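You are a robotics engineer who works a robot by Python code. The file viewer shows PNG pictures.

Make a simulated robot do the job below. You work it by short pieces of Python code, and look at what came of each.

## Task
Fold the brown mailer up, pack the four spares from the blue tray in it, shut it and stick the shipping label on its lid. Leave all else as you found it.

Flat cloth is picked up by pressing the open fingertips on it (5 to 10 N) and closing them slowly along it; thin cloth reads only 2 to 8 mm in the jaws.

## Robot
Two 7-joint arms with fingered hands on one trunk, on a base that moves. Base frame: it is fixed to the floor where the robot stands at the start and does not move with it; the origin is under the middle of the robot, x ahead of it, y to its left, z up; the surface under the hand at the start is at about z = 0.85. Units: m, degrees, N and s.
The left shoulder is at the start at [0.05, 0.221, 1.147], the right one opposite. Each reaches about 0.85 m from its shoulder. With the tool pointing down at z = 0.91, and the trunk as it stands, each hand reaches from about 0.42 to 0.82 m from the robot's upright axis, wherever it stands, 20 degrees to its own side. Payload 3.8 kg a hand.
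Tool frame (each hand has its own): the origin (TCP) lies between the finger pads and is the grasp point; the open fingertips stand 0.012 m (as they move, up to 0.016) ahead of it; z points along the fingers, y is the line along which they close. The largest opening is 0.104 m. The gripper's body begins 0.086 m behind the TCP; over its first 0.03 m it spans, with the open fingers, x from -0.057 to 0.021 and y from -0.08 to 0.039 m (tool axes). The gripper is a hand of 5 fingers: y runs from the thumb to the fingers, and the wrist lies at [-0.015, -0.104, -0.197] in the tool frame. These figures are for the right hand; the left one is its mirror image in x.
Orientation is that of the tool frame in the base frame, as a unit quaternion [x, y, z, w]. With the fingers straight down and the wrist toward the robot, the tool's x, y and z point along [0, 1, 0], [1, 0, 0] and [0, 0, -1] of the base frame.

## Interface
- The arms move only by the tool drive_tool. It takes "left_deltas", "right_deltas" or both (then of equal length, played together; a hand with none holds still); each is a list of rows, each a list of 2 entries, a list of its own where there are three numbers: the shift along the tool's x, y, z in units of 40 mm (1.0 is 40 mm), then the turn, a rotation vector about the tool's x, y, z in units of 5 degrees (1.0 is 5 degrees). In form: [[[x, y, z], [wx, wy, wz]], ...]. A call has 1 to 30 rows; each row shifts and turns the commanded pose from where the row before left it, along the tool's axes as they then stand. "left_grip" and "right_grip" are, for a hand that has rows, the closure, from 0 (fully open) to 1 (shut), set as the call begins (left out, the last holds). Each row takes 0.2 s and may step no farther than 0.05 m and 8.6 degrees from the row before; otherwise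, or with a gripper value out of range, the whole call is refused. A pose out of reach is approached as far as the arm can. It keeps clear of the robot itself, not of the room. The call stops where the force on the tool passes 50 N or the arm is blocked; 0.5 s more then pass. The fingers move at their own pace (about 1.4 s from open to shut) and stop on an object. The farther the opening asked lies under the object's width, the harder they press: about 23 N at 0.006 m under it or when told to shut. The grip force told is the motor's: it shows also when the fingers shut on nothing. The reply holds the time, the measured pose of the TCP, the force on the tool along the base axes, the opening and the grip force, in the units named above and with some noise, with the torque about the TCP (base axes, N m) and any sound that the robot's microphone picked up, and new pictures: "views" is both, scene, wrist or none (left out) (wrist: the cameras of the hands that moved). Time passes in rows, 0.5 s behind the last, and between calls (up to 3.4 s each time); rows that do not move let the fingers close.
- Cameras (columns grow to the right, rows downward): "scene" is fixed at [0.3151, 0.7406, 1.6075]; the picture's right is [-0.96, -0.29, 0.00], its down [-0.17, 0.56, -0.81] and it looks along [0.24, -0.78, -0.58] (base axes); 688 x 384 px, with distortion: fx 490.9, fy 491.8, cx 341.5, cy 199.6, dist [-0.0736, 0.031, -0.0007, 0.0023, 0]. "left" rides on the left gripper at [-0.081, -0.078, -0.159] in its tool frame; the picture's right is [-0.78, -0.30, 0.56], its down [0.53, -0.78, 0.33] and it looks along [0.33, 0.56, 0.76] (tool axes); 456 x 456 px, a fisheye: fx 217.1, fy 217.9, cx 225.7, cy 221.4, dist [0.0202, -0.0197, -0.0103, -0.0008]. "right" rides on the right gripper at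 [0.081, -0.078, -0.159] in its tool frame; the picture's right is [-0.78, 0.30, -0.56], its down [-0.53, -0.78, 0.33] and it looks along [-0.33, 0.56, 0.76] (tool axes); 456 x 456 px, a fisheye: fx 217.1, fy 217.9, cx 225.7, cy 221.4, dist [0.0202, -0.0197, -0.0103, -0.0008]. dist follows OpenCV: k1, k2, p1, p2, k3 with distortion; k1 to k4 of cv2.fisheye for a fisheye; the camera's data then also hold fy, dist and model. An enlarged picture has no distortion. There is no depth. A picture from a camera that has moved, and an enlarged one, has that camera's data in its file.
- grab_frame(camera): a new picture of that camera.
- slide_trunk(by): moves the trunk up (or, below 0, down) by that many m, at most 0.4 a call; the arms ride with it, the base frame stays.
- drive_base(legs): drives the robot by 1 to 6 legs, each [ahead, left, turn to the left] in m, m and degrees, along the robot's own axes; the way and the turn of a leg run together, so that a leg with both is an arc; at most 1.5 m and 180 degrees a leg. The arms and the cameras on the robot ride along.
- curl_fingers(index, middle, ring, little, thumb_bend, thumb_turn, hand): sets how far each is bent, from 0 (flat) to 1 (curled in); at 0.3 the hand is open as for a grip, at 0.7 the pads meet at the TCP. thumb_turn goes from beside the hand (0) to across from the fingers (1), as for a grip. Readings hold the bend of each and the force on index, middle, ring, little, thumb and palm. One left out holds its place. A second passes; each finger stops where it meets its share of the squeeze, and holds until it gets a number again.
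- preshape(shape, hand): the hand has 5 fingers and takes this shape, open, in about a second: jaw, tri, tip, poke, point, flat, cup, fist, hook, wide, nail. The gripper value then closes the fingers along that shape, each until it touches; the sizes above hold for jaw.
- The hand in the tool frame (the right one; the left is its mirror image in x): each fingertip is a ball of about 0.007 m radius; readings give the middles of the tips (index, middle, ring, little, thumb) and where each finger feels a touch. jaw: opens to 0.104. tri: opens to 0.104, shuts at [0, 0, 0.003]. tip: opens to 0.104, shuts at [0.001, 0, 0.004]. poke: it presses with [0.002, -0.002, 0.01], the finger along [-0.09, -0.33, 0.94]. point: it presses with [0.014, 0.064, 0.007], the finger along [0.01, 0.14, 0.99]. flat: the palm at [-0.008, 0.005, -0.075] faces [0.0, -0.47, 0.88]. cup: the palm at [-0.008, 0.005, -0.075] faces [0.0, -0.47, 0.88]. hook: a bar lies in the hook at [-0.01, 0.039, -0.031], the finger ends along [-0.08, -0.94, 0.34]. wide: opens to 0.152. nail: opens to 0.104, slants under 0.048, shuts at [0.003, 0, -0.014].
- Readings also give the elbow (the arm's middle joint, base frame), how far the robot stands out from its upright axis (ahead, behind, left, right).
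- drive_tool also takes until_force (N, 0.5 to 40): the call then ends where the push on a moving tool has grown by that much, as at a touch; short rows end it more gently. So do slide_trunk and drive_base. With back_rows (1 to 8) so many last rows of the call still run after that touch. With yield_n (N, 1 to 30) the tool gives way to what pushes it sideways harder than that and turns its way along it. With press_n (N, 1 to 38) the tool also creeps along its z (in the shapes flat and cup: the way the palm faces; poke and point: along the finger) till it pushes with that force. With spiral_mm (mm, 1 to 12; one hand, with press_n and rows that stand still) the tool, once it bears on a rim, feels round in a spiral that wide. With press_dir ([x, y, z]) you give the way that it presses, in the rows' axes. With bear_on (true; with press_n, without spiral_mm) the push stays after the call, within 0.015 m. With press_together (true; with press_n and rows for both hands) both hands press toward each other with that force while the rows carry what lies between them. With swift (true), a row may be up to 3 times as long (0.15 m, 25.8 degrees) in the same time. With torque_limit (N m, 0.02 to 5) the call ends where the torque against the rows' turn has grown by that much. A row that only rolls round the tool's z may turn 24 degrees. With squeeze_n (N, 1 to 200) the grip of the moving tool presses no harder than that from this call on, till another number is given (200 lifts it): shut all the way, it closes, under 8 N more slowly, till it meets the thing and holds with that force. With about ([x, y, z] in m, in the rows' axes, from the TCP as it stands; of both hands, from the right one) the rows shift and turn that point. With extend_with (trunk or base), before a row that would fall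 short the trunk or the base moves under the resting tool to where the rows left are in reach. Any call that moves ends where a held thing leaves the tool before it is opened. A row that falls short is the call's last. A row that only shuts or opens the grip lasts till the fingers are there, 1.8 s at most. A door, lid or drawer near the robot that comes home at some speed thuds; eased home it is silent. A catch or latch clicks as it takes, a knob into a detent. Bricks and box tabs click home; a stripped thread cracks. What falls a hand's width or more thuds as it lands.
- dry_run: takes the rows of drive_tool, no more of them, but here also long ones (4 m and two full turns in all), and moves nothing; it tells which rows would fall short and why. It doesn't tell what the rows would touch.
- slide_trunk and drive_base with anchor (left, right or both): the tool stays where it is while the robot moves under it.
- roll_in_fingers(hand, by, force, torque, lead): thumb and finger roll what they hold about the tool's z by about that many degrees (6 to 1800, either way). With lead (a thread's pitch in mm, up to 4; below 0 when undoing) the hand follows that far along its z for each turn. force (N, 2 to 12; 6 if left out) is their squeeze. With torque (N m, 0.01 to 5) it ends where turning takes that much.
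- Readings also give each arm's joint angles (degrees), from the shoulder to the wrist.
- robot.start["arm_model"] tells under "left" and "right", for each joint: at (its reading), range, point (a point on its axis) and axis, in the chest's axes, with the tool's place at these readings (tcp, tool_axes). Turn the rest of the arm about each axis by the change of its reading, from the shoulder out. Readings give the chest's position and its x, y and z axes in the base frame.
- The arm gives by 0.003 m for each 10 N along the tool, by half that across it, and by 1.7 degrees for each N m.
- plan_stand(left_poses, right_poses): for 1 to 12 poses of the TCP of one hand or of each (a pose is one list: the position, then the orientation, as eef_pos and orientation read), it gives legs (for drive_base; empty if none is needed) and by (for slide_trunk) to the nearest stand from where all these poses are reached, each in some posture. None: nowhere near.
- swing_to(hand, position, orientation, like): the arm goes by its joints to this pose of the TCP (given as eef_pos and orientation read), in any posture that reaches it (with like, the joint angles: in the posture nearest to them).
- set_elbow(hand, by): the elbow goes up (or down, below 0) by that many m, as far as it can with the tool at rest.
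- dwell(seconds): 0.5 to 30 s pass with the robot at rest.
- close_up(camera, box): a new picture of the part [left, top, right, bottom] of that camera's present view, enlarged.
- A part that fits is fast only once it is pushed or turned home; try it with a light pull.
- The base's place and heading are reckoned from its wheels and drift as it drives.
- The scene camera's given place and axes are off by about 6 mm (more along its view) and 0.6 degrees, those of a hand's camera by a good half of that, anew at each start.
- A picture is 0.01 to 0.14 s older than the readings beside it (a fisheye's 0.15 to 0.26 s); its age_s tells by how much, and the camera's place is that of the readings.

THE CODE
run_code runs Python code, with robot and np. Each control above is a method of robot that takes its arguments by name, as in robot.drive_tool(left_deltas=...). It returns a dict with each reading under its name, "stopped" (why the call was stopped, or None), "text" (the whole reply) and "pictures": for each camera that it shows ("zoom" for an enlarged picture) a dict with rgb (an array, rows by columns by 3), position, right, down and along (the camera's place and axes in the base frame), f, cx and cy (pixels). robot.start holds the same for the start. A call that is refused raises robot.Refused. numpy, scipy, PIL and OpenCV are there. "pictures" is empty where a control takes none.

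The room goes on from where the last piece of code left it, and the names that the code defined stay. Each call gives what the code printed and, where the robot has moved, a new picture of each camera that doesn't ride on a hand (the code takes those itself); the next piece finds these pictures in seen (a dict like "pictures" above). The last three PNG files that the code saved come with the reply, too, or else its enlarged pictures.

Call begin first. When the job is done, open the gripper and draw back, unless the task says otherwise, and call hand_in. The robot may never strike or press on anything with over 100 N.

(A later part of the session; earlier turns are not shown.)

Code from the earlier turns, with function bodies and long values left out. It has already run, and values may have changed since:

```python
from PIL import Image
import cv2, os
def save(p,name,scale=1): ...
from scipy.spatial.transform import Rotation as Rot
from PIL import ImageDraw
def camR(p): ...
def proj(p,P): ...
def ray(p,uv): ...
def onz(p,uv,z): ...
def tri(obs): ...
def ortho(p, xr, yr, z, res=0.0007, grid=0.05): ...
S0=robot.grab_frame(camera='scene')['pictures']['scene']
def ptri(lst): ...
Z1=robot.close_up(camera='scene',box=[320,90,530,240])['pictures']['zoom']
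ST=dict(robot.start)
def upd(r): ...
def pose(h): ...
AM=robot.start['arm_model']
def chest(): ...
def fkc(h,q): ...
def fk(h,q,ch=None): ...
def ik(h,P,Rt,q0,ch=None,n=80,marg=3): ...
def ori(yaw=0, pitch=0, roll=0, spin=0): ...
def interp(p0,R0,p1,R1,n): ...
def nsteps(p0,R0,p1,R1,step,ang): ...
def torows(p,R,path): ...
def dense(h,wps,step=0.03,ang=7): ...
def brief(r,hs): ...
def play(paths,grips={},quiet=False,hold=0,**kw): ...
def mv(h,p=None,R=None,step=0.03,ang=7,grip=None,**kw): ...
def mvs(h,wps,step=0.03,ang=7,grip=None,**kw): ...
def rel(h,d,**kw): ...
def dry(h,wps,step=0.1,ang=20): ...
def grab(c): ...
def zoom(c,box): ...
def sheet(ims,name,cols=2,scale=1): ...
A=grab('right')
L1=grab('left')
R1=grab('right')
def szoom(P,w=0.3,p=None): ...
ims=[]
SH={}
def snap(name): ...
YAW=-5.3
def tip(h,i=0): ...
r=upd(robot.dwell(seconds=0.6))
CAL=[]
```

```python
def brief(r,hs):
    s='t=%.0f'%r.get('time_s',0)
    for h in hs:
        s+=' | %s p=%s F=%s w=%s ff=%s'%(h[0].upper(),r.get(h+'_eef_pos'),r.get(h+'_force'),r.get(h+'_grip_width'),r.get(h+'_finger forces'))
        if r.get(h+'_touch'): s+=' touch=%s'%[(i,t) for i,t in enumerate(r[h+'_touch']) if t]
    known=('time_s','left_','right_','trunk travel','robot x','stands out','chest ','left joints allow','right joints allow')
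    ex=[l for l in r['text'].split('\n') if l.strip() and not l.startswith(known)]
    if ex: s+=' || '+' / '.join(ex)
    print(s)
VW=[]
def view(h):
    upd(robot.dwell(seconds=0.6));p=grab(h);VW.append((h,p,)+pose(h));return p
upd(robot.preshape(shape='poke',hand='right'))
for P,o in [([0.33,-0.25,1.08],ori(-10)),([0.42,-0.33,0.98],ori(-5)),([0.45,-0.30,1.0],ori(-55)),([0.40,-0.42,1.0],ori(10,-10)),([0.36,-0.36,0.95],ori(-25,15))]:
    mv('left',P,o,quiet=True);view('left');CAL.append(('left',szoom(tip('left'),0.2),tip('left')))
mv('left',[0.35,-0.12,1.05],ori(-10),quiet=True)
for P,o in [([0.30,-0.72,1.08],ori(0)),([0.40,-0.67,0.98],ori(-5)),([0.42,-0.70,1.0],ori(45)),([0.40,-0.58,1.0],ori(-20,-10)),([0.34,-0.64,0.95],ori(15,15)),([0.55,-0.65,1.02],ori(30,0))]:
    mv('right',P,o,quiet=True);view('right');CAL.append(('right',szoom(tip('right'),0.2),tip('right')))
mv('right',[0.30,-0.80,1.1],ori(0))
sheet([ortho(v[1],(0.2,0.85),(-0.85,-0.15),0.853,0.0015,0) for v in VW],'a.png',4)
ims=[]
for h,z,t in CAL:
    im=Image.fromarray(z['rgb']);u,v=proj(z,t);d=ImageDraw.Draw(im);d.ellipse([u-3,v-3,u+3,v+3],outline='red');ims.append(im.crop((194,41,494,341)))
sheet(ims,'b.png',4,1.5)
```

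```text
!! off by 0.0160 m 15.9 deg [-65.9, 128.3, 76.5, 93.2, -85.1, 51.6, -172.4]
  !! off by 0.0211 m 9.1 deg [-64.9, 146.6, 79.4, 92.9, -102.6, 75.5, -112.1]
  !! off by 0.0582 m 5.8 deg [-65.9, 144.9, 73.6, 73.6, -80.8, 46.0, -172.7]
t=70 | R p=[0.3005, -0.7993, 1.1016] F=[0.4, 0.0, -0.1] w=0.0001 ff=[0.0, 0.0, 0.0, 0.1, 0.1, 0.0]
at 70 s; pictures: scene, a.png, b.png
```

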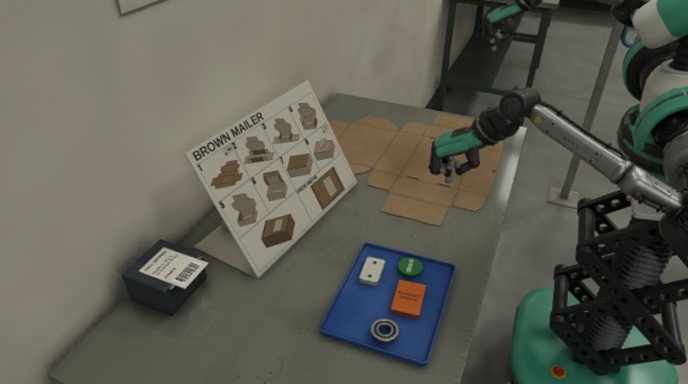

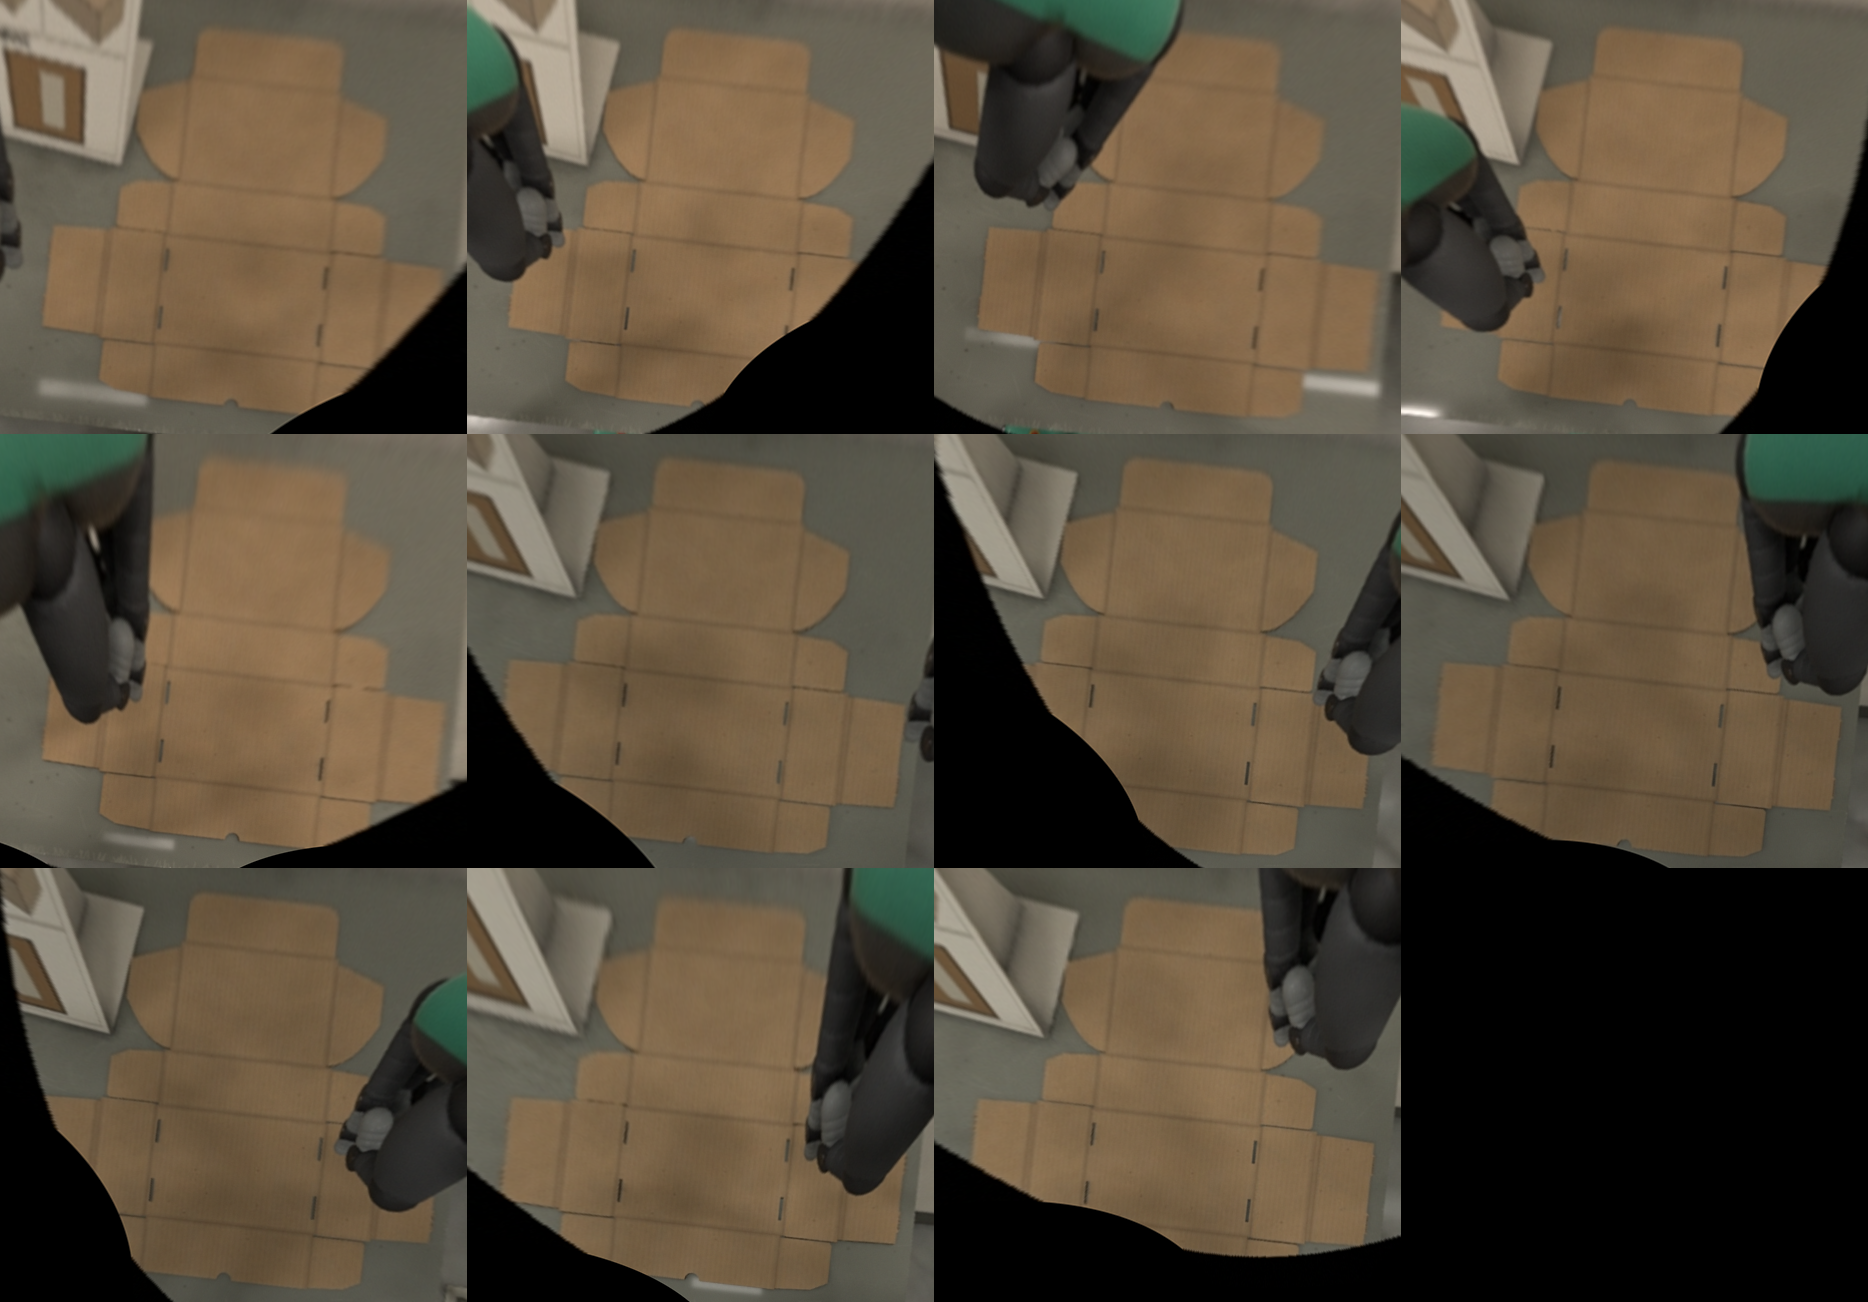

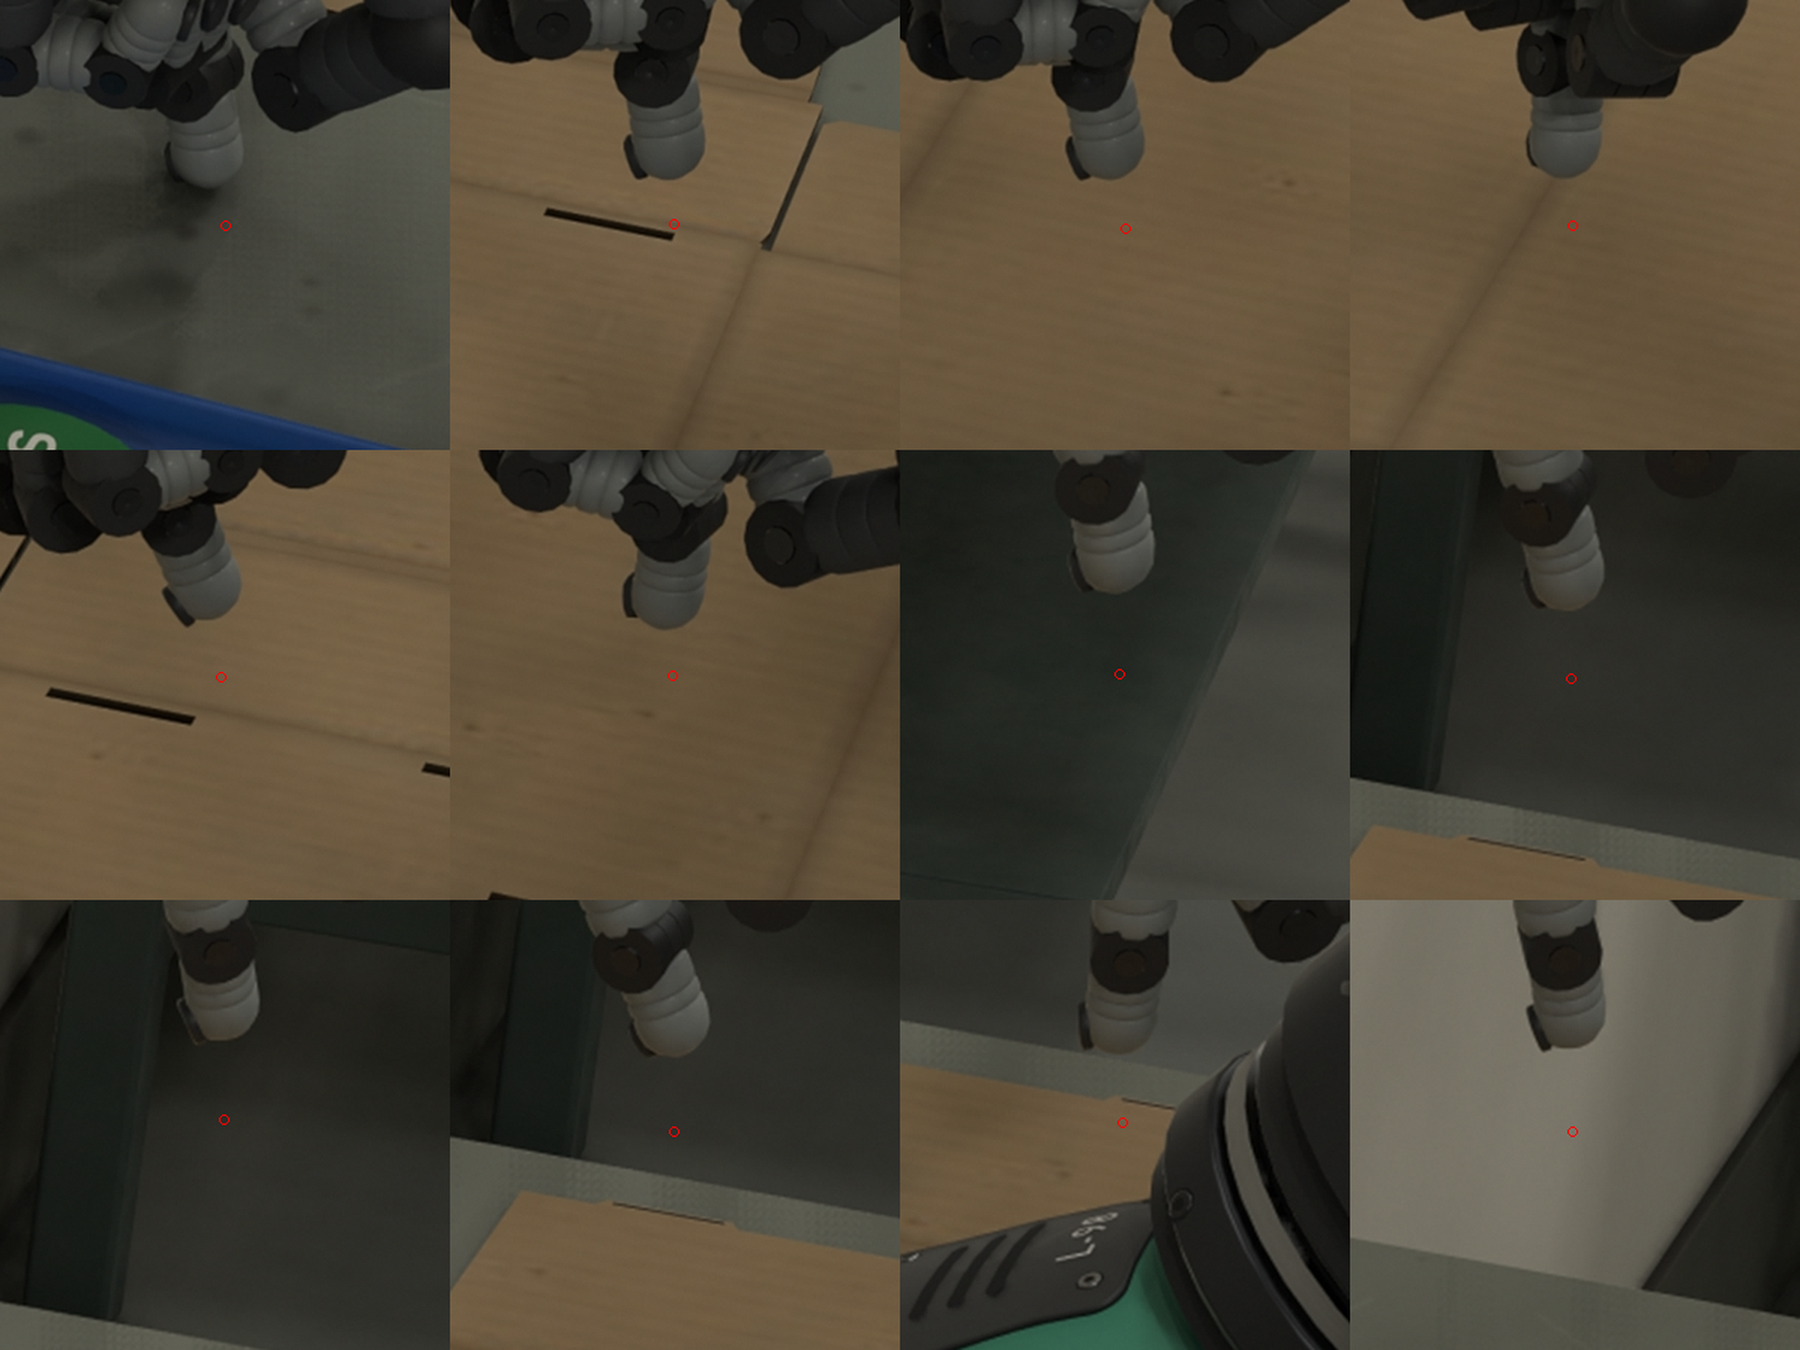

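```python
from scipy.optimize import least_squares
ZB=0.853
def oarr(p,c,half,res=0.0005,z=ZB):
    g=np.arange(half,-half-1e-9,-res);X,Y=np.meshgrid(c[0]+g,c[1]+g,indexing='ij')
    uv=proj(p,np.stack([X,Y,np.full_like(X,z)],-1)).astype(np.float32)
    return cv2.remap(p['rgb'],uv[...,0],uv[...,1],cv2.INTER_CUBIC).astype(np.float32)
def feat(a):
    f=(a[...,0]-a[...,2])/(a.sum(-1)+30)
    return cv2.GaussianBlur(f,(0,0),2.0)
# landmarks, as seen in Z1 at z=0.877
LM0=[(0.460,-0.392),(0.375,-0.382),(0.435,-0.633),(0.349,-0.623),(0.25,-0.488),(0.51,-0.221),(0.361,-0.203),(0.578,-0.405),(0.553,-0.647),(0.673,-0.732),(0.45,-0.814),(0.299,-0.795),(0.506,-0.31),(0.344,-0.293),(0.467,-0.724),(0.302,-0.702),(0.277,-0.297),(0.235,-0.68),(0.573,-0.33),(0.535,-0.717),(0.71,-0.66)]
Z2=zoom('scene',[320,90,530,240])
LMuv=[proj(Z1,np.array(l+(0.877,))) for l in LM0]
def applyc(p,x,T=None):
    # x: rotvec(3), shift(3) in the camera's own axes
    q=dict(p);M=camR(p);M2=Rot.from_rotvec(x[:3]).as_matrix()@M
    q['right'],q['down'],q['along']=M2;q['position']=np.array(p['position'])+M.T@x[3:6];return q
XC={'scene':np.zeros(6),'left':np.zeros(6),'right':np.zeros(6)}
tipuv=np.array([(209,153),(220,145),(210,145),(217,143),(207,136),(219,145),(219,108),(220,126),(225,107),(225,121),(222,119),(222,114)])/1.5+[194,41]
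def rs(x): return np.r_[np.concatenate([(proj(applyc(z,x),t)-uv)/3 for (h,z,t),uv in zip(CAL,tipuv)]),x[:3]/0.012,x[3:]/0.012]
s=least_squares(rs,np.zeros(6));XC['scene']=s.x;print(s.x,s.fun[:24].reshape(-1,2).T*3)
for it in range(2):
    Zs=applyc(Z1,XC['scene']);LM=[onz(Zs,uv,ZB) for uv in LMuv];obs=[]
    for vi,(h,p,_,_) in enumerate(VW):
        pc=applyc(p,XC[h])
        for li,L in enumerate(LM):
            T=feat(oarr(Zs,L,0.024));m=0.018 if it==0 else 0.006;a=oarr(pc,L,0.024+m)
            if (a.sum(-1)<60).mean()>0.01:continue
            c=cv2.matchTemplate(feat(a),T,cv2.TM_CCOEFF_NORMED);_,mx,_,(j,i)=cv2.minMaxLoc(c)
            if mx<(0.75 if li<4 else 0.93) or min(i,j)==0 or max(i,j)==c.shape[0]-1:continue
            obs.append((vi,li,proj(pc,L+np.array([m-i*0.0005,m-j*0.0005,0]))))
    def res(x):
        xs={'scene':x[:6],'left':x[6:12],'right':x[12:18]};Zs=applyc(Z1,xs['scene']);LM=[onz(Zs,uv,ZB) for uv in LMuv]
        pcs=[applyc(p,xs[h]) for h,p,_,_ in VW]
        r1=np.concatenate([(proj(pcs[vi],LM[li])-uv)/0.6 for vi,li,uv in obs])
        return np.r_[r1,rs(x[:6]),x[6:9]/0.007,x[9:12]/0.004,x[12:15]/0.007,x[15:18]/0.004]
    s=least_squares(res,np.r_[XC['scene'],XC['left'],XC['right']],loss='soft_l1');x=s.x
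    XC={'scene':x[:6],'left':x[6:12],'right':x[12:18]};print(len(obs),XC,np.median(np.abs(s.fun[:2*len(obs)]))*0.6)
print(rs(x[:6])[:24].reshape(-1,2).T*3)
e=s.fun[:2*len(obs)].reshape(-1,2)*0.6
for vi in range(len(VW)):
    m=[k for k,o in enumerate(obs) if o[0]==vi];print(vi,len(m),e[m].mean(0),e[m].std(0))
ortho(applyc(Z1,XC['scene']),(0.15,0.9),(-0.95,-0.1),ZB,0.0007).save('a.png')
```

```text
[ 0.0134  0.0007  0.0027  0.0045 -0.0002  0.0071] [[ 1.0311 -1.5162  4.2768 -3.4225  5.3922 -2.8342  4.757  -0.5728 -1.5502 -2.644  -0.2575 -2.7061]
 [-0.2289  1.745  -0.652  -0.6246  0.0936 -3.4567  0.843  -5.0291  0.9503  3.4057 -0.9872  3.8936]]
110 {'scene': array([ 0.0185,  0.0019,  0.0011,  0.0073, -0.0081,  0.009 ]), 'left': array([ 0.0024, -0.0025,  0.0052, -0.001 ,  0.0044,  0.0007]), 'right': array([-0.0006,  0.0038,  0.0065,  0.0035,  0.0007,  0.01  ])} 0.2521757285809798
112 {'scene': array([ 0.0184,  0.0019,  0.001 ,  0.0072, -0.0082,  0.0088]), 'left': array([ 0.0024, -0.0028,  0.0053, -0.0011,  0.0045,  0.0006]), 'right': array([-0.0013,  0.0045,  0.0061,  0.0038,  0.0012,  0.0102])} 0.24239481962771947
[[-1.9041 -4.5768  1.1372 -6.9844  2.6126 -5.3635  3.8867 -2.4545 -3.4676 -4.8339 -1.6085 -5.5339]
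 [ 6.767   8.1013  3.7242  4.5302  2.7468  0.2869 -3.1053 -7.5807 -1.955   2.3624 -2.9284  1.9256]]
0 11 [ 0.1074 -0.0323] [0.1008 0.1503]
1 10 [-0.5082 -0.4375] [0.3152 0.3721]
2 16 [-0.0187  0.2832] [0.2534 0.3583]
3 9 [ 0.2514 -0.3334] [0.3093 0.3618]
4 9 [0.0935 0.3042] [0.1384 0.2158]
5 12 [-0.0563  0.1375] [0.3529 0.3297]
6 9 [-0.7646  0.0995] [0.4335 0.315 ]
7 11 [-0.1139  0.2047] [0.3647 0.3478]
8 10 [ 0.1874 -0.2305] [0.1986 0.3137]
9 7 [ 0.6789 -0.3802] [0.1977 0.3682]
10 8 [ 0.0246 -0.1002] [0.2494 0.5026]
at 70 s; pictures: a.png
```

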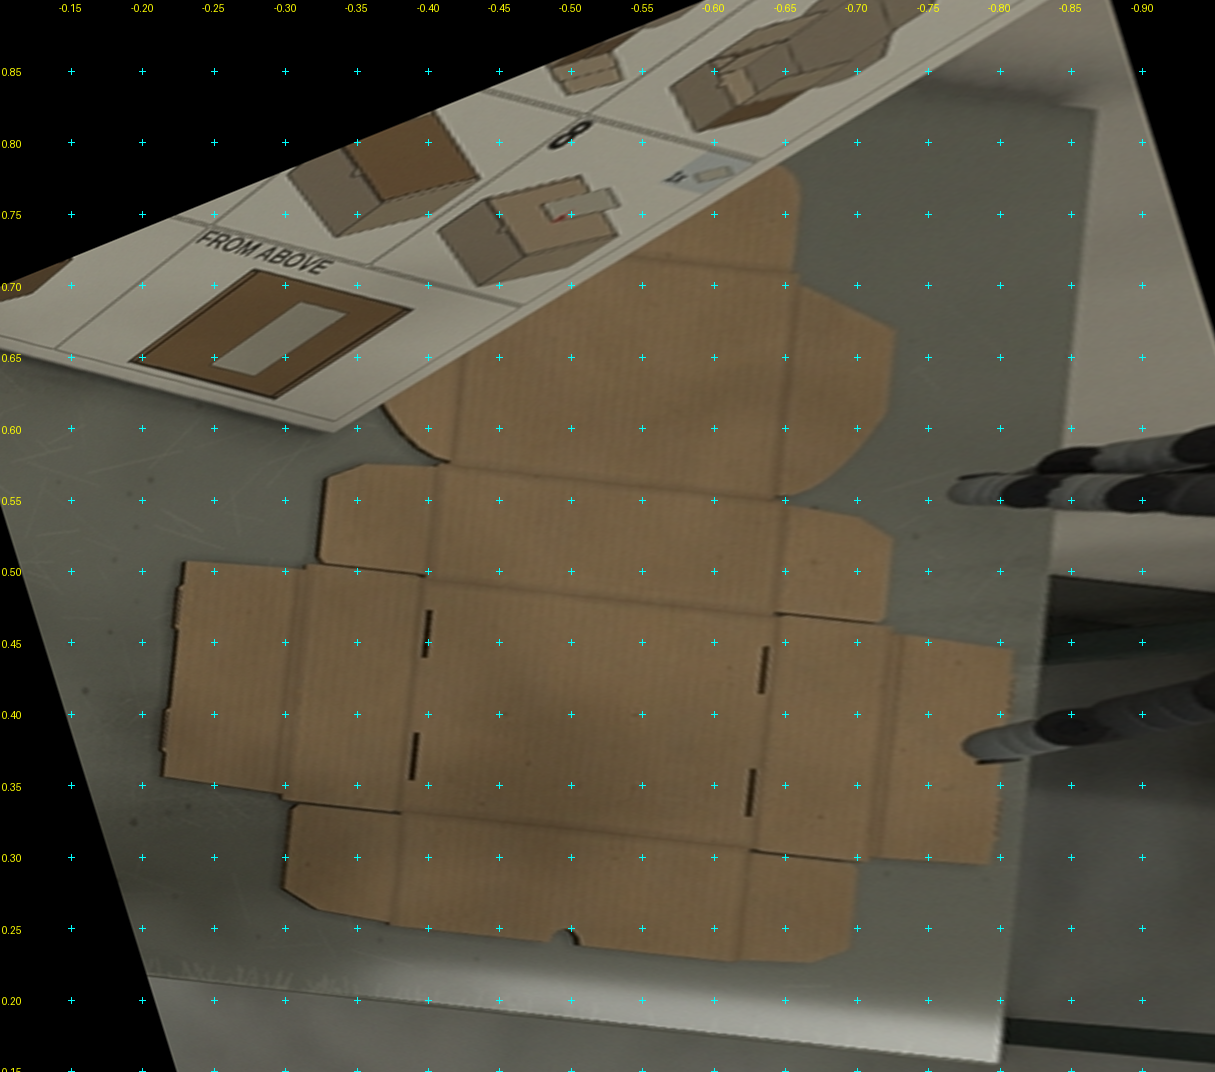

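```python
def grab(c): return applyc(robot.grab_frame(camera=c)['pictures'][c],XC[c])
def zoom(c,box):
    raw=robot.close_up(camera=c,box=[int(round(v)) for v in box])['pictures']['zoom']
    if c=='scene': return applyc(raw,XC[c])
    base=robot.grab_frame(camera=c)['pictures'][c];cb=applyc(base,XC[c])
    D=camR(cb).T@camR(base)
    q=dict(raw);q['right'],q['down'],q['along']=(D@camR(raw).T).T;q['position']=np.array(raw['position'])+cb['position']-base['position'];return q
S0c=applyc(S0,XC['scene'])
def szoom(P,w=0.3):
    p=S0c;uv=proj(p,np.array(P,float));d=np.linalg.norm(np.array(P)-p['position']);hw=w/2/d*p['f']
    return zoom('scene',[max(0,uv[0]-hw),max(0,uv[1]-hw*0.555),min(688,uv[0]+hw),min(384,uv[1]+hw*0.555)])
BX=dict(x=0.401,y=-0.513,yaw=-6.2)
def b2w(P,B=None):
    B=B or BX;P=np.asarray(P,float);return Rot.from_euler('z',B['yaw'],degrees=True).apply(P.reshape(-1,3)).reshape(P.shape)+[B['x'],B['y'],0.85]
def w2b(P,B=None):
    B=B or BX;return Rot.from_euler('z',-B['yaw'],degrees=True).apply(np.asarray(P,float)-[B['x'],B['y'],0.85])
def borth(p,ur,vr,z=0.003,res=0.0005,grid=0.02):
    U,V=np.meshgrid(np.arange(ur[1],ur[0],-res),np.arange(vr[1],vr[0],-res),indexing='ij')
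    uv=proj(p,b2w(np.stack([U,V,np.full_like(U,z)],-1))).astype(np.float32)
    im=Image.fromarray(cv2.remap(p['rgb'],uv[...,0],uv[...,1],cv2.INTER_CUBIC))
    if grid:
        d=ImageDraw.Draw(im)
        for x in np.arange(np.ceil(ur[0]/grid)*grid,ur[1],grid):
            v=(ur[1]-x)/res; d.text((2,v-5),'%d'%round(x*1000),fill=(255,255,0))
            for y in np.arange(np.ceil(vr[0]/grid)*grid,vr[1],grid):
                u=(vr[1]-y)/res; d.ellipse([u-1,v-1,u+1,v+1],fill=(0,255,255))
        for y in np.arange(np.ceil(vr[0]/grid)*grid,vr[1],grid):
            d.text(((vr[1]-y)/res-9,2),'%d'%round(y*1000),fill=(255,255,0))
    return im
borth(applyc(Z1,XC['scene']),(-0.22,0.41),(-0.34,0.32)).save('a.png')
zr=zoom('right',[10,60,200,250]);borth(zr,(-0.22,0.41),(-0.34,0.32)).save('b.png')
```

```text
at 70 s; pictures: a.png, b.png
```

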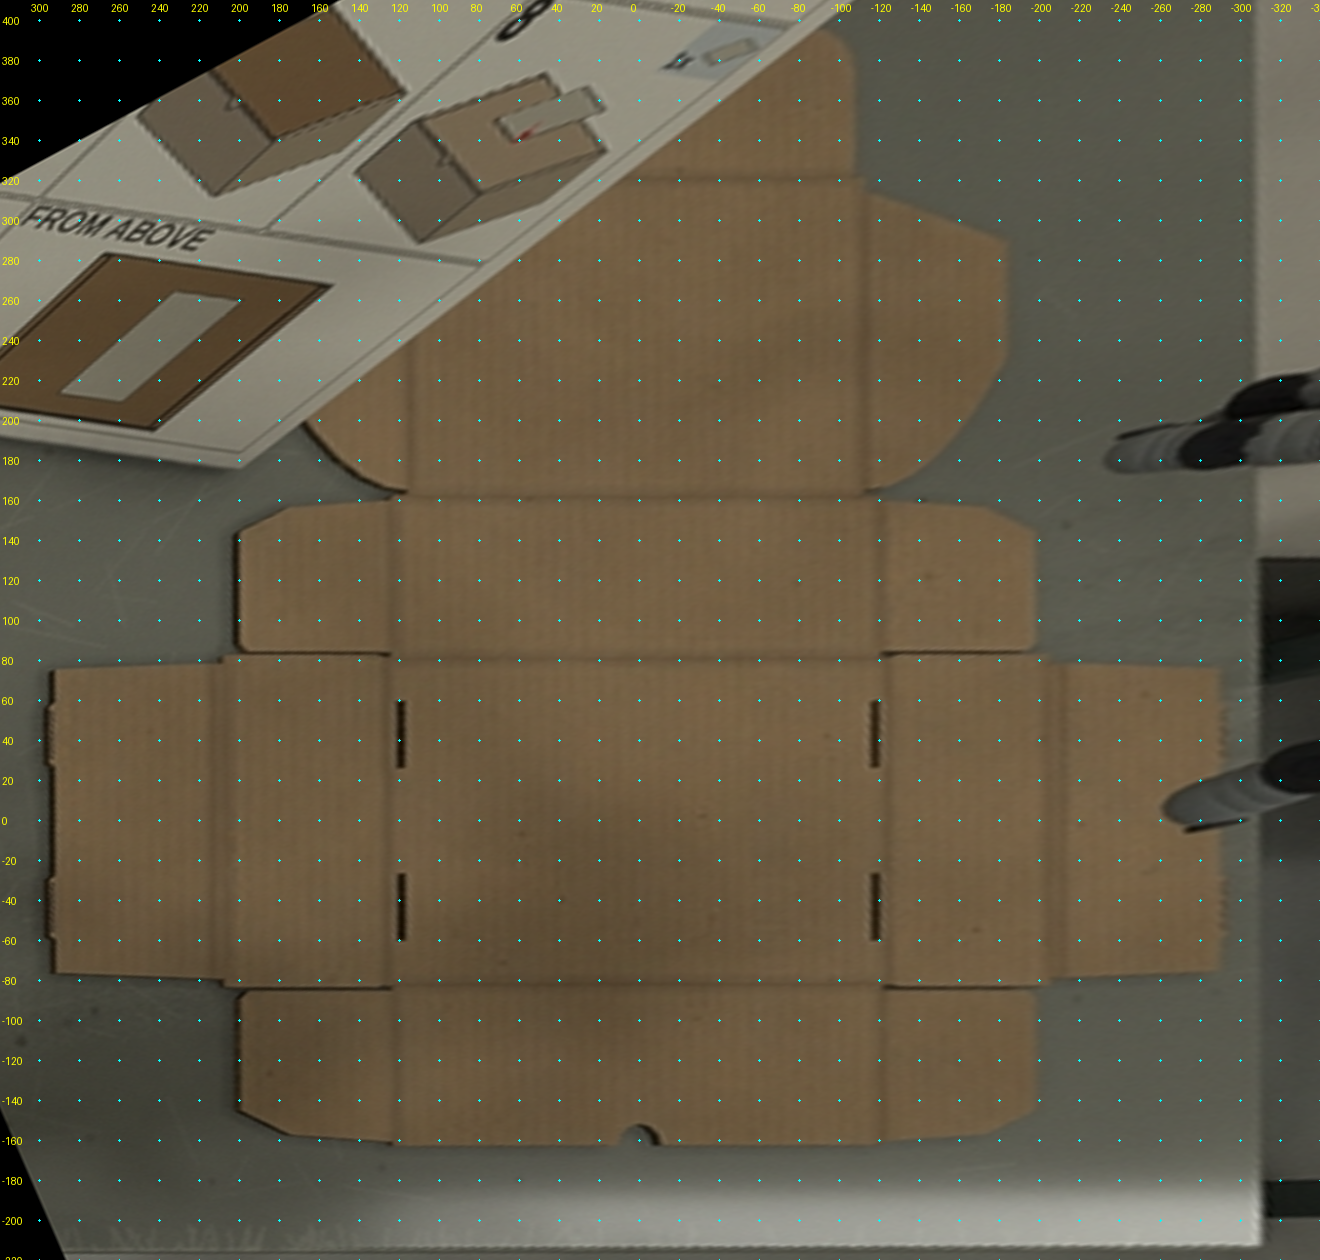

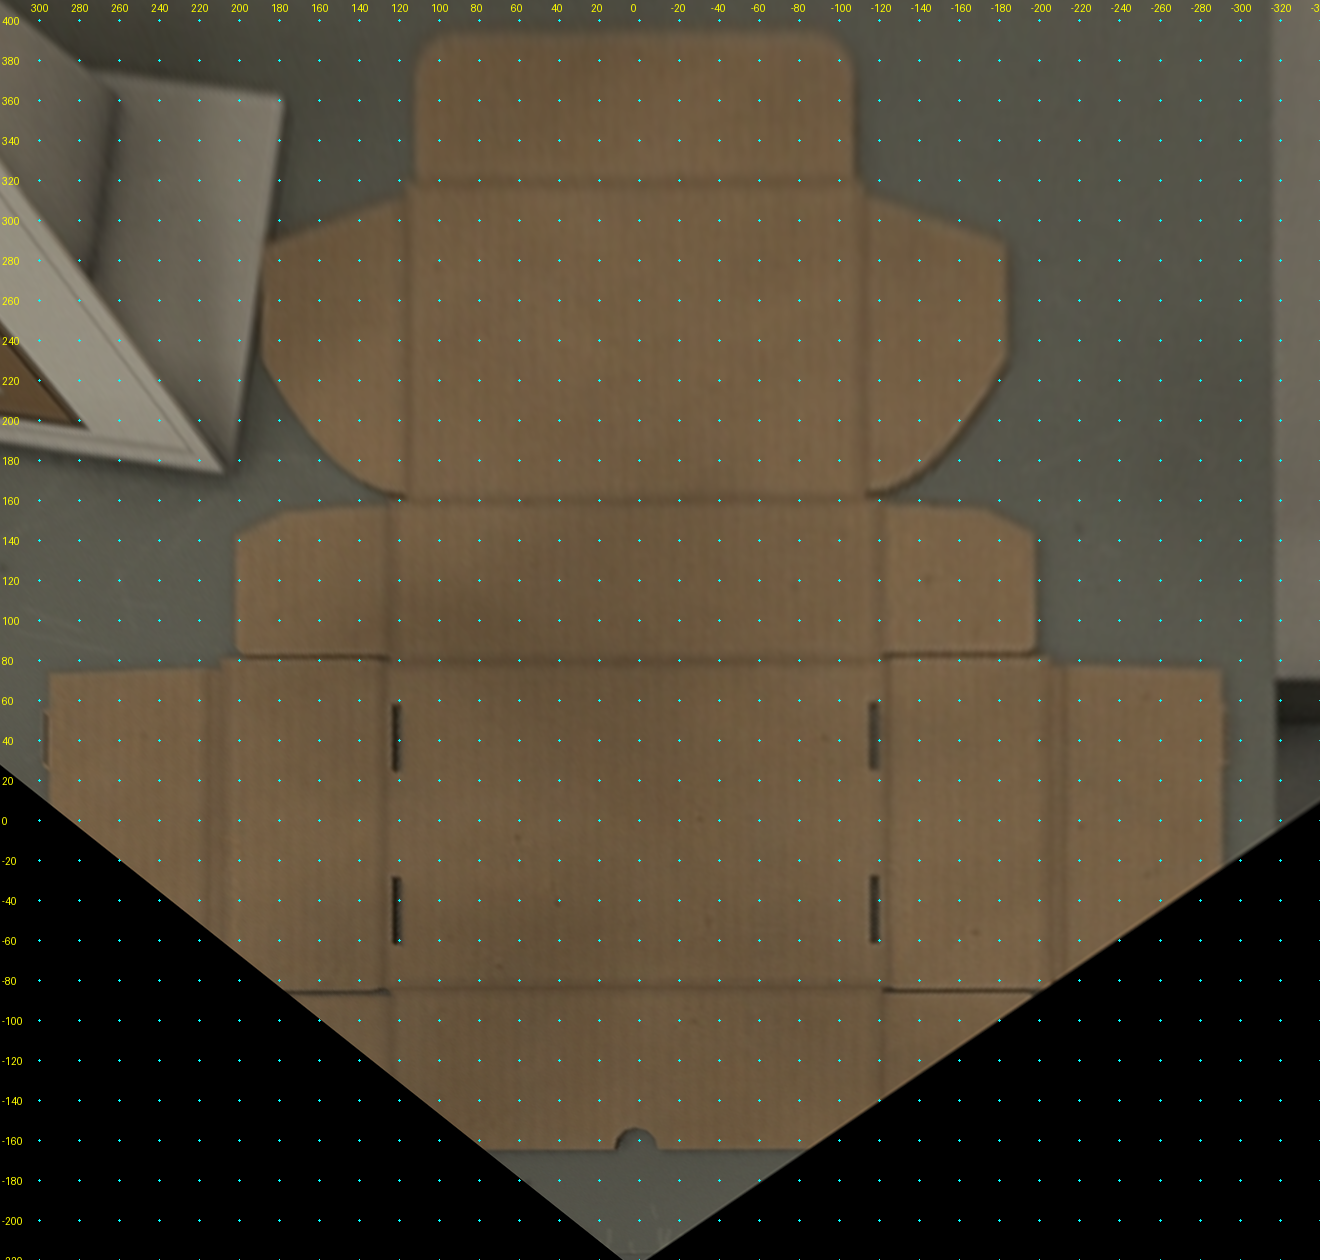

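```python
def margin(h,q):
    rg=np.array(AM[h]['range']);return np.minimum(q-rg[:,0],rg[:,1]-q)
rng=np.random.default_rng(0)
def postures(h,P,R,n=30,ch=None,show=True):
    rg=np.array(AM[h]['range']);out=[]
    for k in range(n):
        q,e=ik(h,np.array(P,float),R,rng.uniform(rg[:,0]*0.7,rg[:,1]*0.8),ch)
        if e<2e-3: out.append((margin(h,q).min(),q,fk(h,q,ch)[2][3]))
    out.sort(key=lambda t:-t[0])
    if show:
        for m,q,el in out[:8]:print(round(m),q.round(0),el.round(2))
    return out
print(ST['right_joint angles'],ST['left_joint angles'])
o=postures('right',[0.33,-0.74,1.08],ori(15));print()
o=postures('right',[0.40,-0.56,0.87],ori(35));print()
o=postures('left',[0.43,-0.2,0.87],ori(-96));print()
o=postures('right',[0.37,-0.8,0.87],ori(84));print()
# panel model (mm): parent, hinge point, hinge axis (positive = folds up), outline
def mir(P): return [(u,-v) for u,v in P]
ear=[(85,122),(85,199),(145,199),(157,175),(160,122)]
wing=[(164,113),(168,130),(180,150),(200,167),(230,185),(289,185),(314,113)]
so=[(-83,125),(-83,205.5),(83,205.5),(83,125)];sp=[(-79,205.5),(-79,213),(79,213),(79,205.5)]
si=[(-79,213),(-76,291.5),(-58,291.5),(-57,294),(-29,294),(-28,291.5),(28,291.5),(29,294),(57,294),(58,291.5),(76,291.5),(79,213)]
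PAN={'base':(None,None,None,[(-81.5,-125),(-81.5,125),(81.5,125),(81.5,-125)]),
'F':('base',(-81.5,0),(0,1),[(-81.5,-122),(-81.5,122),(-162.5,122),(-162.5,10),(-153,0),(-162.5,-10),(-162.5,-122)]),
'B':('base',(81.5,0),(0,-1),[(81.5,-122),(81.5,122),(162,122),(162,-122)]),
'FL':('F',(0,122),(1,0),[(-u,v) for u,v in ear]),'FR':('F',(0,-122),(-1,0),[(-u,-v) for u,v in ear]),
'BL':('B',(0,122),(1,0),ear),'BR':('B',(0,-122),(-1,0),mir(ear)),
'lid':('B',(162,0),(0,-1),[(162,-113),(162,113),(320,113),(320,-113)]),
'tuck':('lid',(320,0),(0,-1),[(320,-109),(320,109),(376,109),(389,103),(394,91),(394,-91),(389,-103),(376,-109)]),
'WL':('lid',(0,113),(1,0),wing),'WR':('lid',(0,-113),(-1,0),mir(wing)),
'L1':('base',(0,125),(1,0),so),'L2':('L1',(0,205.5),(1,0),sp),'L3':('L2',(0,213),(1,0),si),
'R1':('base',(0,-125),(-1,0),mir(so)),'R2':('R1',(0,-205.5),(-1,0),mir(sp)),'R3':('R2',(0,-213),(-1,0),mir(si))}
ANG={k:0. for k in PAN}
def ppt(k,P,A=None,off=0):
    # flat (u,v) mm on panel k -> box frame m; off: mm off the mid plane toward the inner face
    A={**ANG,**(A or {})};P=np.atleast_2d(np.array(P,float));X=np.c_[P[:,:2],np.full(len(P),off)]
    while PAN[k][0]:
        par,hp,ax,_=PAN[k];hp=np.array(hp+(0,),float)
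        X=Rot.from_rotvec(np.array(ax+(0,))*np.radians(A[k])).apply(X-hp)+hp;k=par
    X=(X+[0,0,1.5])/1000
    return X[0] if len(X)==1 else X
def overlay(p,A=None,sc=1,col=(255,0,0),keys=None,B=None,pts=[]):
    im=Image.fromarray(p['rgb'])
    if sc!=1:im=im.resize((int(im.width*sc),int(im.height*sc)),Image.LANCZOS)
    d=ImageDraw.Draw(im)
    for k in (PAN if keys is None else keys):
        X=b2w(ppt(k,PAN[k][3],A),B);X=np.vstack([X,X[:1]])
        for a_,b_ in zip(X[:-1],X[1:]):
            uv=(proj(p,np.linspace(a_,b_,8))+.5)*sc-.5
            if np.abs(uv).max()<5000:d.line([tuple(x) for x in uv],fill=col)
    for P in pts:
        u,v=(proj(p,np.array(P))+.5)*sc-.5;d.ellipse([u-3,v-3,u+3,v+3],outline=(0,255,255))
    return im
BX['y']+=0.0007
overlay(applyc(Z1,XC['scene']),sc=2).save('a.png')
```

```text
[-29.3, 106.3, 59.0, 114.2, -90.3, 71.6, -145.3] [46.5, 91.0, -21.2, 112.9, 85.9, -69.7, 19.2]
20 [-13. 127.  30. 111. 111. -46.  20.] [-0.06 -0.92  1.31]
13 [  74.   57.  -37.  111. -107.   90. -159.] [ 0.01 -0.94  1.09]
13 [ -7. 134.  21. 111. 121. -39.  15.] [-0.07 -0.9   1.34]
11 [ -7. 136.  19. 111. 123. -38.  14.] [-0.07 -0.89  1.35]
3 [  59.   32.  -10.  111.   50. -112.   10.] [ 0.06 -0.86  1.01]
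3 [-63. 112.  91. 111.  88. -71.  25.] [-0.03 -0.96  1.19]
3 [ -4. 144.  12. 111. 136. -32.   5.] [-0.07 -0.86  1.37]
3 [-63. 112.  91. 111.  88. -71.  25.] [-0.03 -0.96  1.19]

50 [ 93.  38. -95.  94.  72. -46.  22.] [ 0.1  -0.87  1.12]
50 [ 86.  38. -87.  94.  68. -51.  20.] [ 0.09 -0.87  1.09]
50 [ 76.  37. -73.  94.  62. -58.  16.] [ 0.09 -0.86  1.05]
50 [ 83.  38. -82.  94.  66. -53.  19.] [ 0.09 -0.87  1.08]
49 [ 65.  32. -59.  94.  56. -66.  11.] [ 0.08 -0.84  1.01]
45 [ 58.  29. -50.  94.  51. -70.   7.] [ 0.07 -0.83  0.99]
38 [ 104.   36. -109.   94.   78.  -39.   25.] [ 0.1  -0.86  1.16]
30 [ 43.   9. -24.  94.  31. -85. -10.] [ 0.05 -0.74  0.92]

38 [  98.   49. -106.   56.  -43.   77.   86.] [ 0.14 -0.07  1.14]
31 [ 83.  49. -76.  56. -63.  84.  92.] [ 0.13 -0.06  1.09]
30 [ 104.   48. -117.   56.  -35.   74.   83.] [ 0.14 -0.07  1.15]
28 [ 78.  48. -66.  56. 111. -87. -87.] [ 0.13 -0.07  1.08]
27 [ 77.  48. -64.  56. -71.  88.  93.] [ 0.13 -0.07  1.08]
22 [ 70.  45. -49.  56.  99. -93. -85.] [ 0.13 -0.08  1.05]
22 [ 69.  44. -46.  56. -83.  93.  95.] [ 0.13 -0.08  1.05]
21 [ 68.  44. -45.  56.  97. -94. -85.] [ 0.13 -0.08  1.05]

34 [ 80.  50. -72.  64. 115. -81. -81.] [ 0.04 -0.91  1.09]
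33 [ 79.  50. -70.  63. -67.  82.  99.] [ 0.05 -0.91  1.08]
31 [ 75.  49. -64.  63. -71.  84. 100.] [ 0.04 -0.91  1.07]
27 [ 68.  46. -50.  63. 101. -88. -79.] [ 0.05 -0.9   1.05]
24 [ 103.   50. -113.   63.  140.  -70.  -90.] [ 0.06 -0.91  1.15]
22 [ 63.  42. -38.  63.  92. -93. -79.] [ 0.05 -0.89  1.03]
17 [ 59.  38. -27.  63.  83. -98. -79.] [ 0.05 -0.87  1.01]
14 [  58.   35.  -22.   63. -101.  101.  101.] [ 0.05 -0.86  1.  ]
at 70 s; pictures: a.png
```

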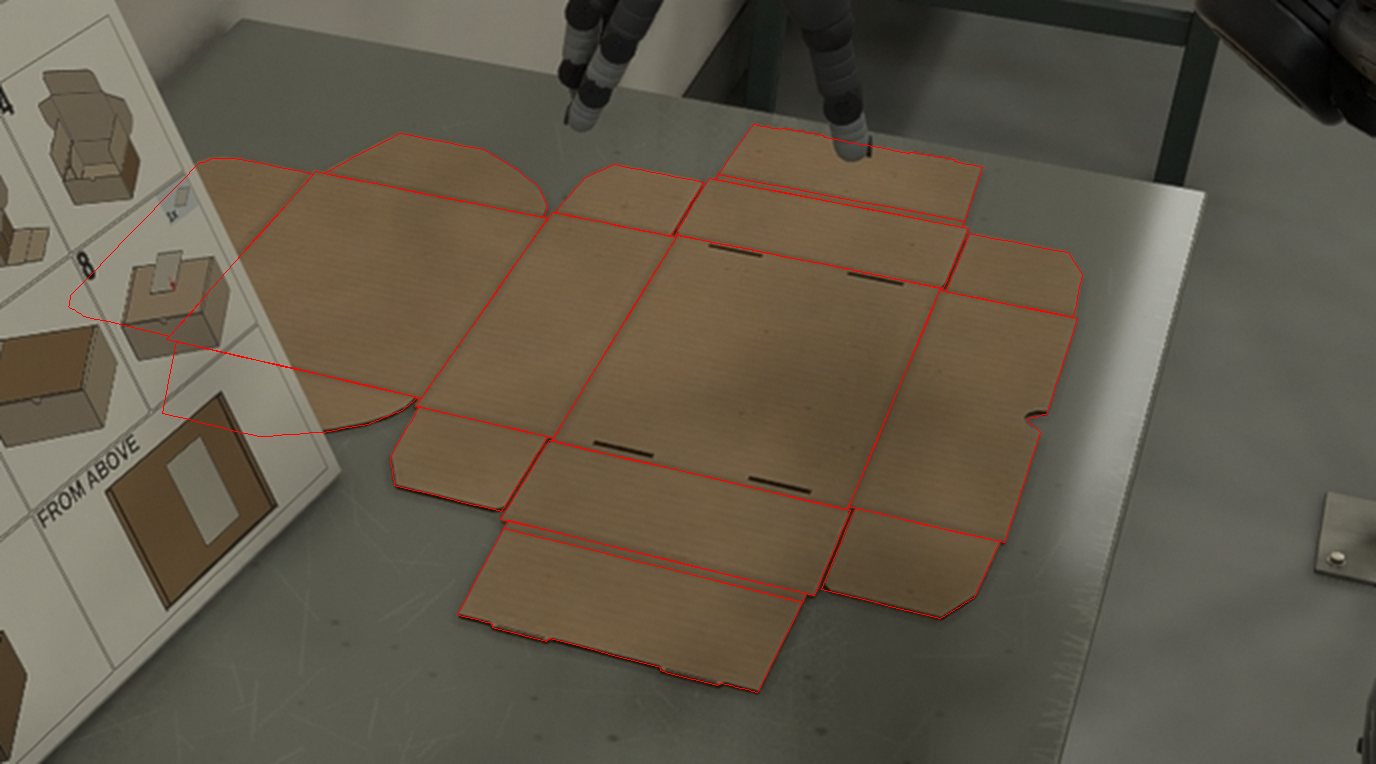

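```python
def swing(h,P,R,like=None):
    a=dict(hand=h,position=[float(v) for v in P],orientation=R.as_quat().tolist())
    if like is not None:a['like']=[float(v) for v in like]
    r=upd(robot.swing_to(**a));brief(r,[h]);print(ST[h+'_joint angles']);return r
q,e=ik('right',np.array([0.36,-0.76,1.06]),ori(25),[65,50,-50,100,65,-75,10]);print(q,e)
swing('right',[0.36,-0.76,1.06],ori(25),q)
mv('left',[0.40,-0.16,1.05],ori(-12,0,30))
ims=[]
def snap(name):
    p,R=pose('left');z=szoom(p+R.apply([0,-0.01,-0.035]),0.22);ims.append(z);SH[name]=(z,p,R,ST['left_fingertips'],ST['left_bend']);print(name,ST['left_fingertips'],ST['left_bend'],ST['left_grip_width'])
upd(robot.preshape(shape='nail',hand='left'))
for g in (0.3,0.42,0.5,0.56):
    play({'left':[]},{'left':g},hold=5,quiet=True);snap('nail%.2f'%g)
upd(robot.curl_fingers(index=0.0,hand='left'));snap('nail+idx0')
upd(robot.curl_fingers(index=1.0,hand='left'));snap('nail+idx1')
sheet(ims,'a.png',2,1.3)
```

```text
[ 74.4306  56.9311 -40.1563 100.7171  78.0895 -83.9218   4.7189] 2.4018059792532107e-05
t=75 | R p=[0.3601, -0.7604, 1.0599] F=[-0.7, -1.1, -0.4] w=0.0001 ff=[0.0, 0.0, 0.0, 0.1, 0.0, 0.1]
[73.0, 55.9, -37.6, 101.1, 76.8, -85.3, 4.6]
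t=76 | L p=[0.4013, -0.1607, 1.05] F=[-0.2, 0.7, 0.4] w=0.0 ff=[0.1, 0.0, 0.0, 0.1, 0.0, 0.1]
nail0.30 [[-0.0002, 0.0426, 0.0034], [0.0091, -0.0047, -0.0471], [0.0249, -0.007, -0.0557], [0.0361, -0.0077, -0.0621], [-0.0001, -0.0443, 0.0027]] [0.42, 0.93, 0.95, 0.96, 0.42, 1.0] 0.0727
nail0.42 [[0.0001, 0.0367, -0.005], [0.0091, -0.0047, -0.0471], [0.0253, -0.0075, -0.0545], [0.0372, -0.0077, -0.0614], [-0.0001, -0.0386, -0.0062]] [0.5, 0.93, 0.95, 0.96, 0.38, 1.0] 0.06
nail0.50 [[-0.0007, 0.033, -0.011], [0.0091, -0.0047, -0.0471], [0.0252, -0.0061, -0.0559], [0.037, -0.0079, -0.0618], [0.0005, -0.0336, -0.0122]] [0.57, 0.93, 0.95, 0.96, 0.38, 1.0] 0.0521
nail0.56 [[-0.001, 0.0296, -0.0144], [0.0091, -0.0047, -0.0471], [0.0246, -0.0075, -0.055], [0.037, -0.0079, -0.0618], [-0.0011, -0.0299, -0.015]] [0.62, 0.93, 0.95, 0.96, 0.4, 1.0] 0.045
nail+idx0 [[-0.0089, 0.0551, -0.0094], [0.0091, -0.0047, -0.0471], [0.0246, -0.0075, -0.055], [0.037, -0.0079, -0.0618], [-0.0011, -0.0299, -0.015]] [0.36, 0.93, 0.95, 0.96, 0.4, 1.0] 0.0713
nail+idx1 [[-0.0103, 0.0241, -0.0069], [0.0091, -0.0047, -0.0471], [0.0246, -0.0075, -0.055], [0.037, -0.0079, -0.0618], [-0.0011, -0.0299, -0.015]] [0.63, 0.93, 0.95, 0.96, 0.4, 1.0] 0.041
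at 87 s; pictures: scene, a.png
```

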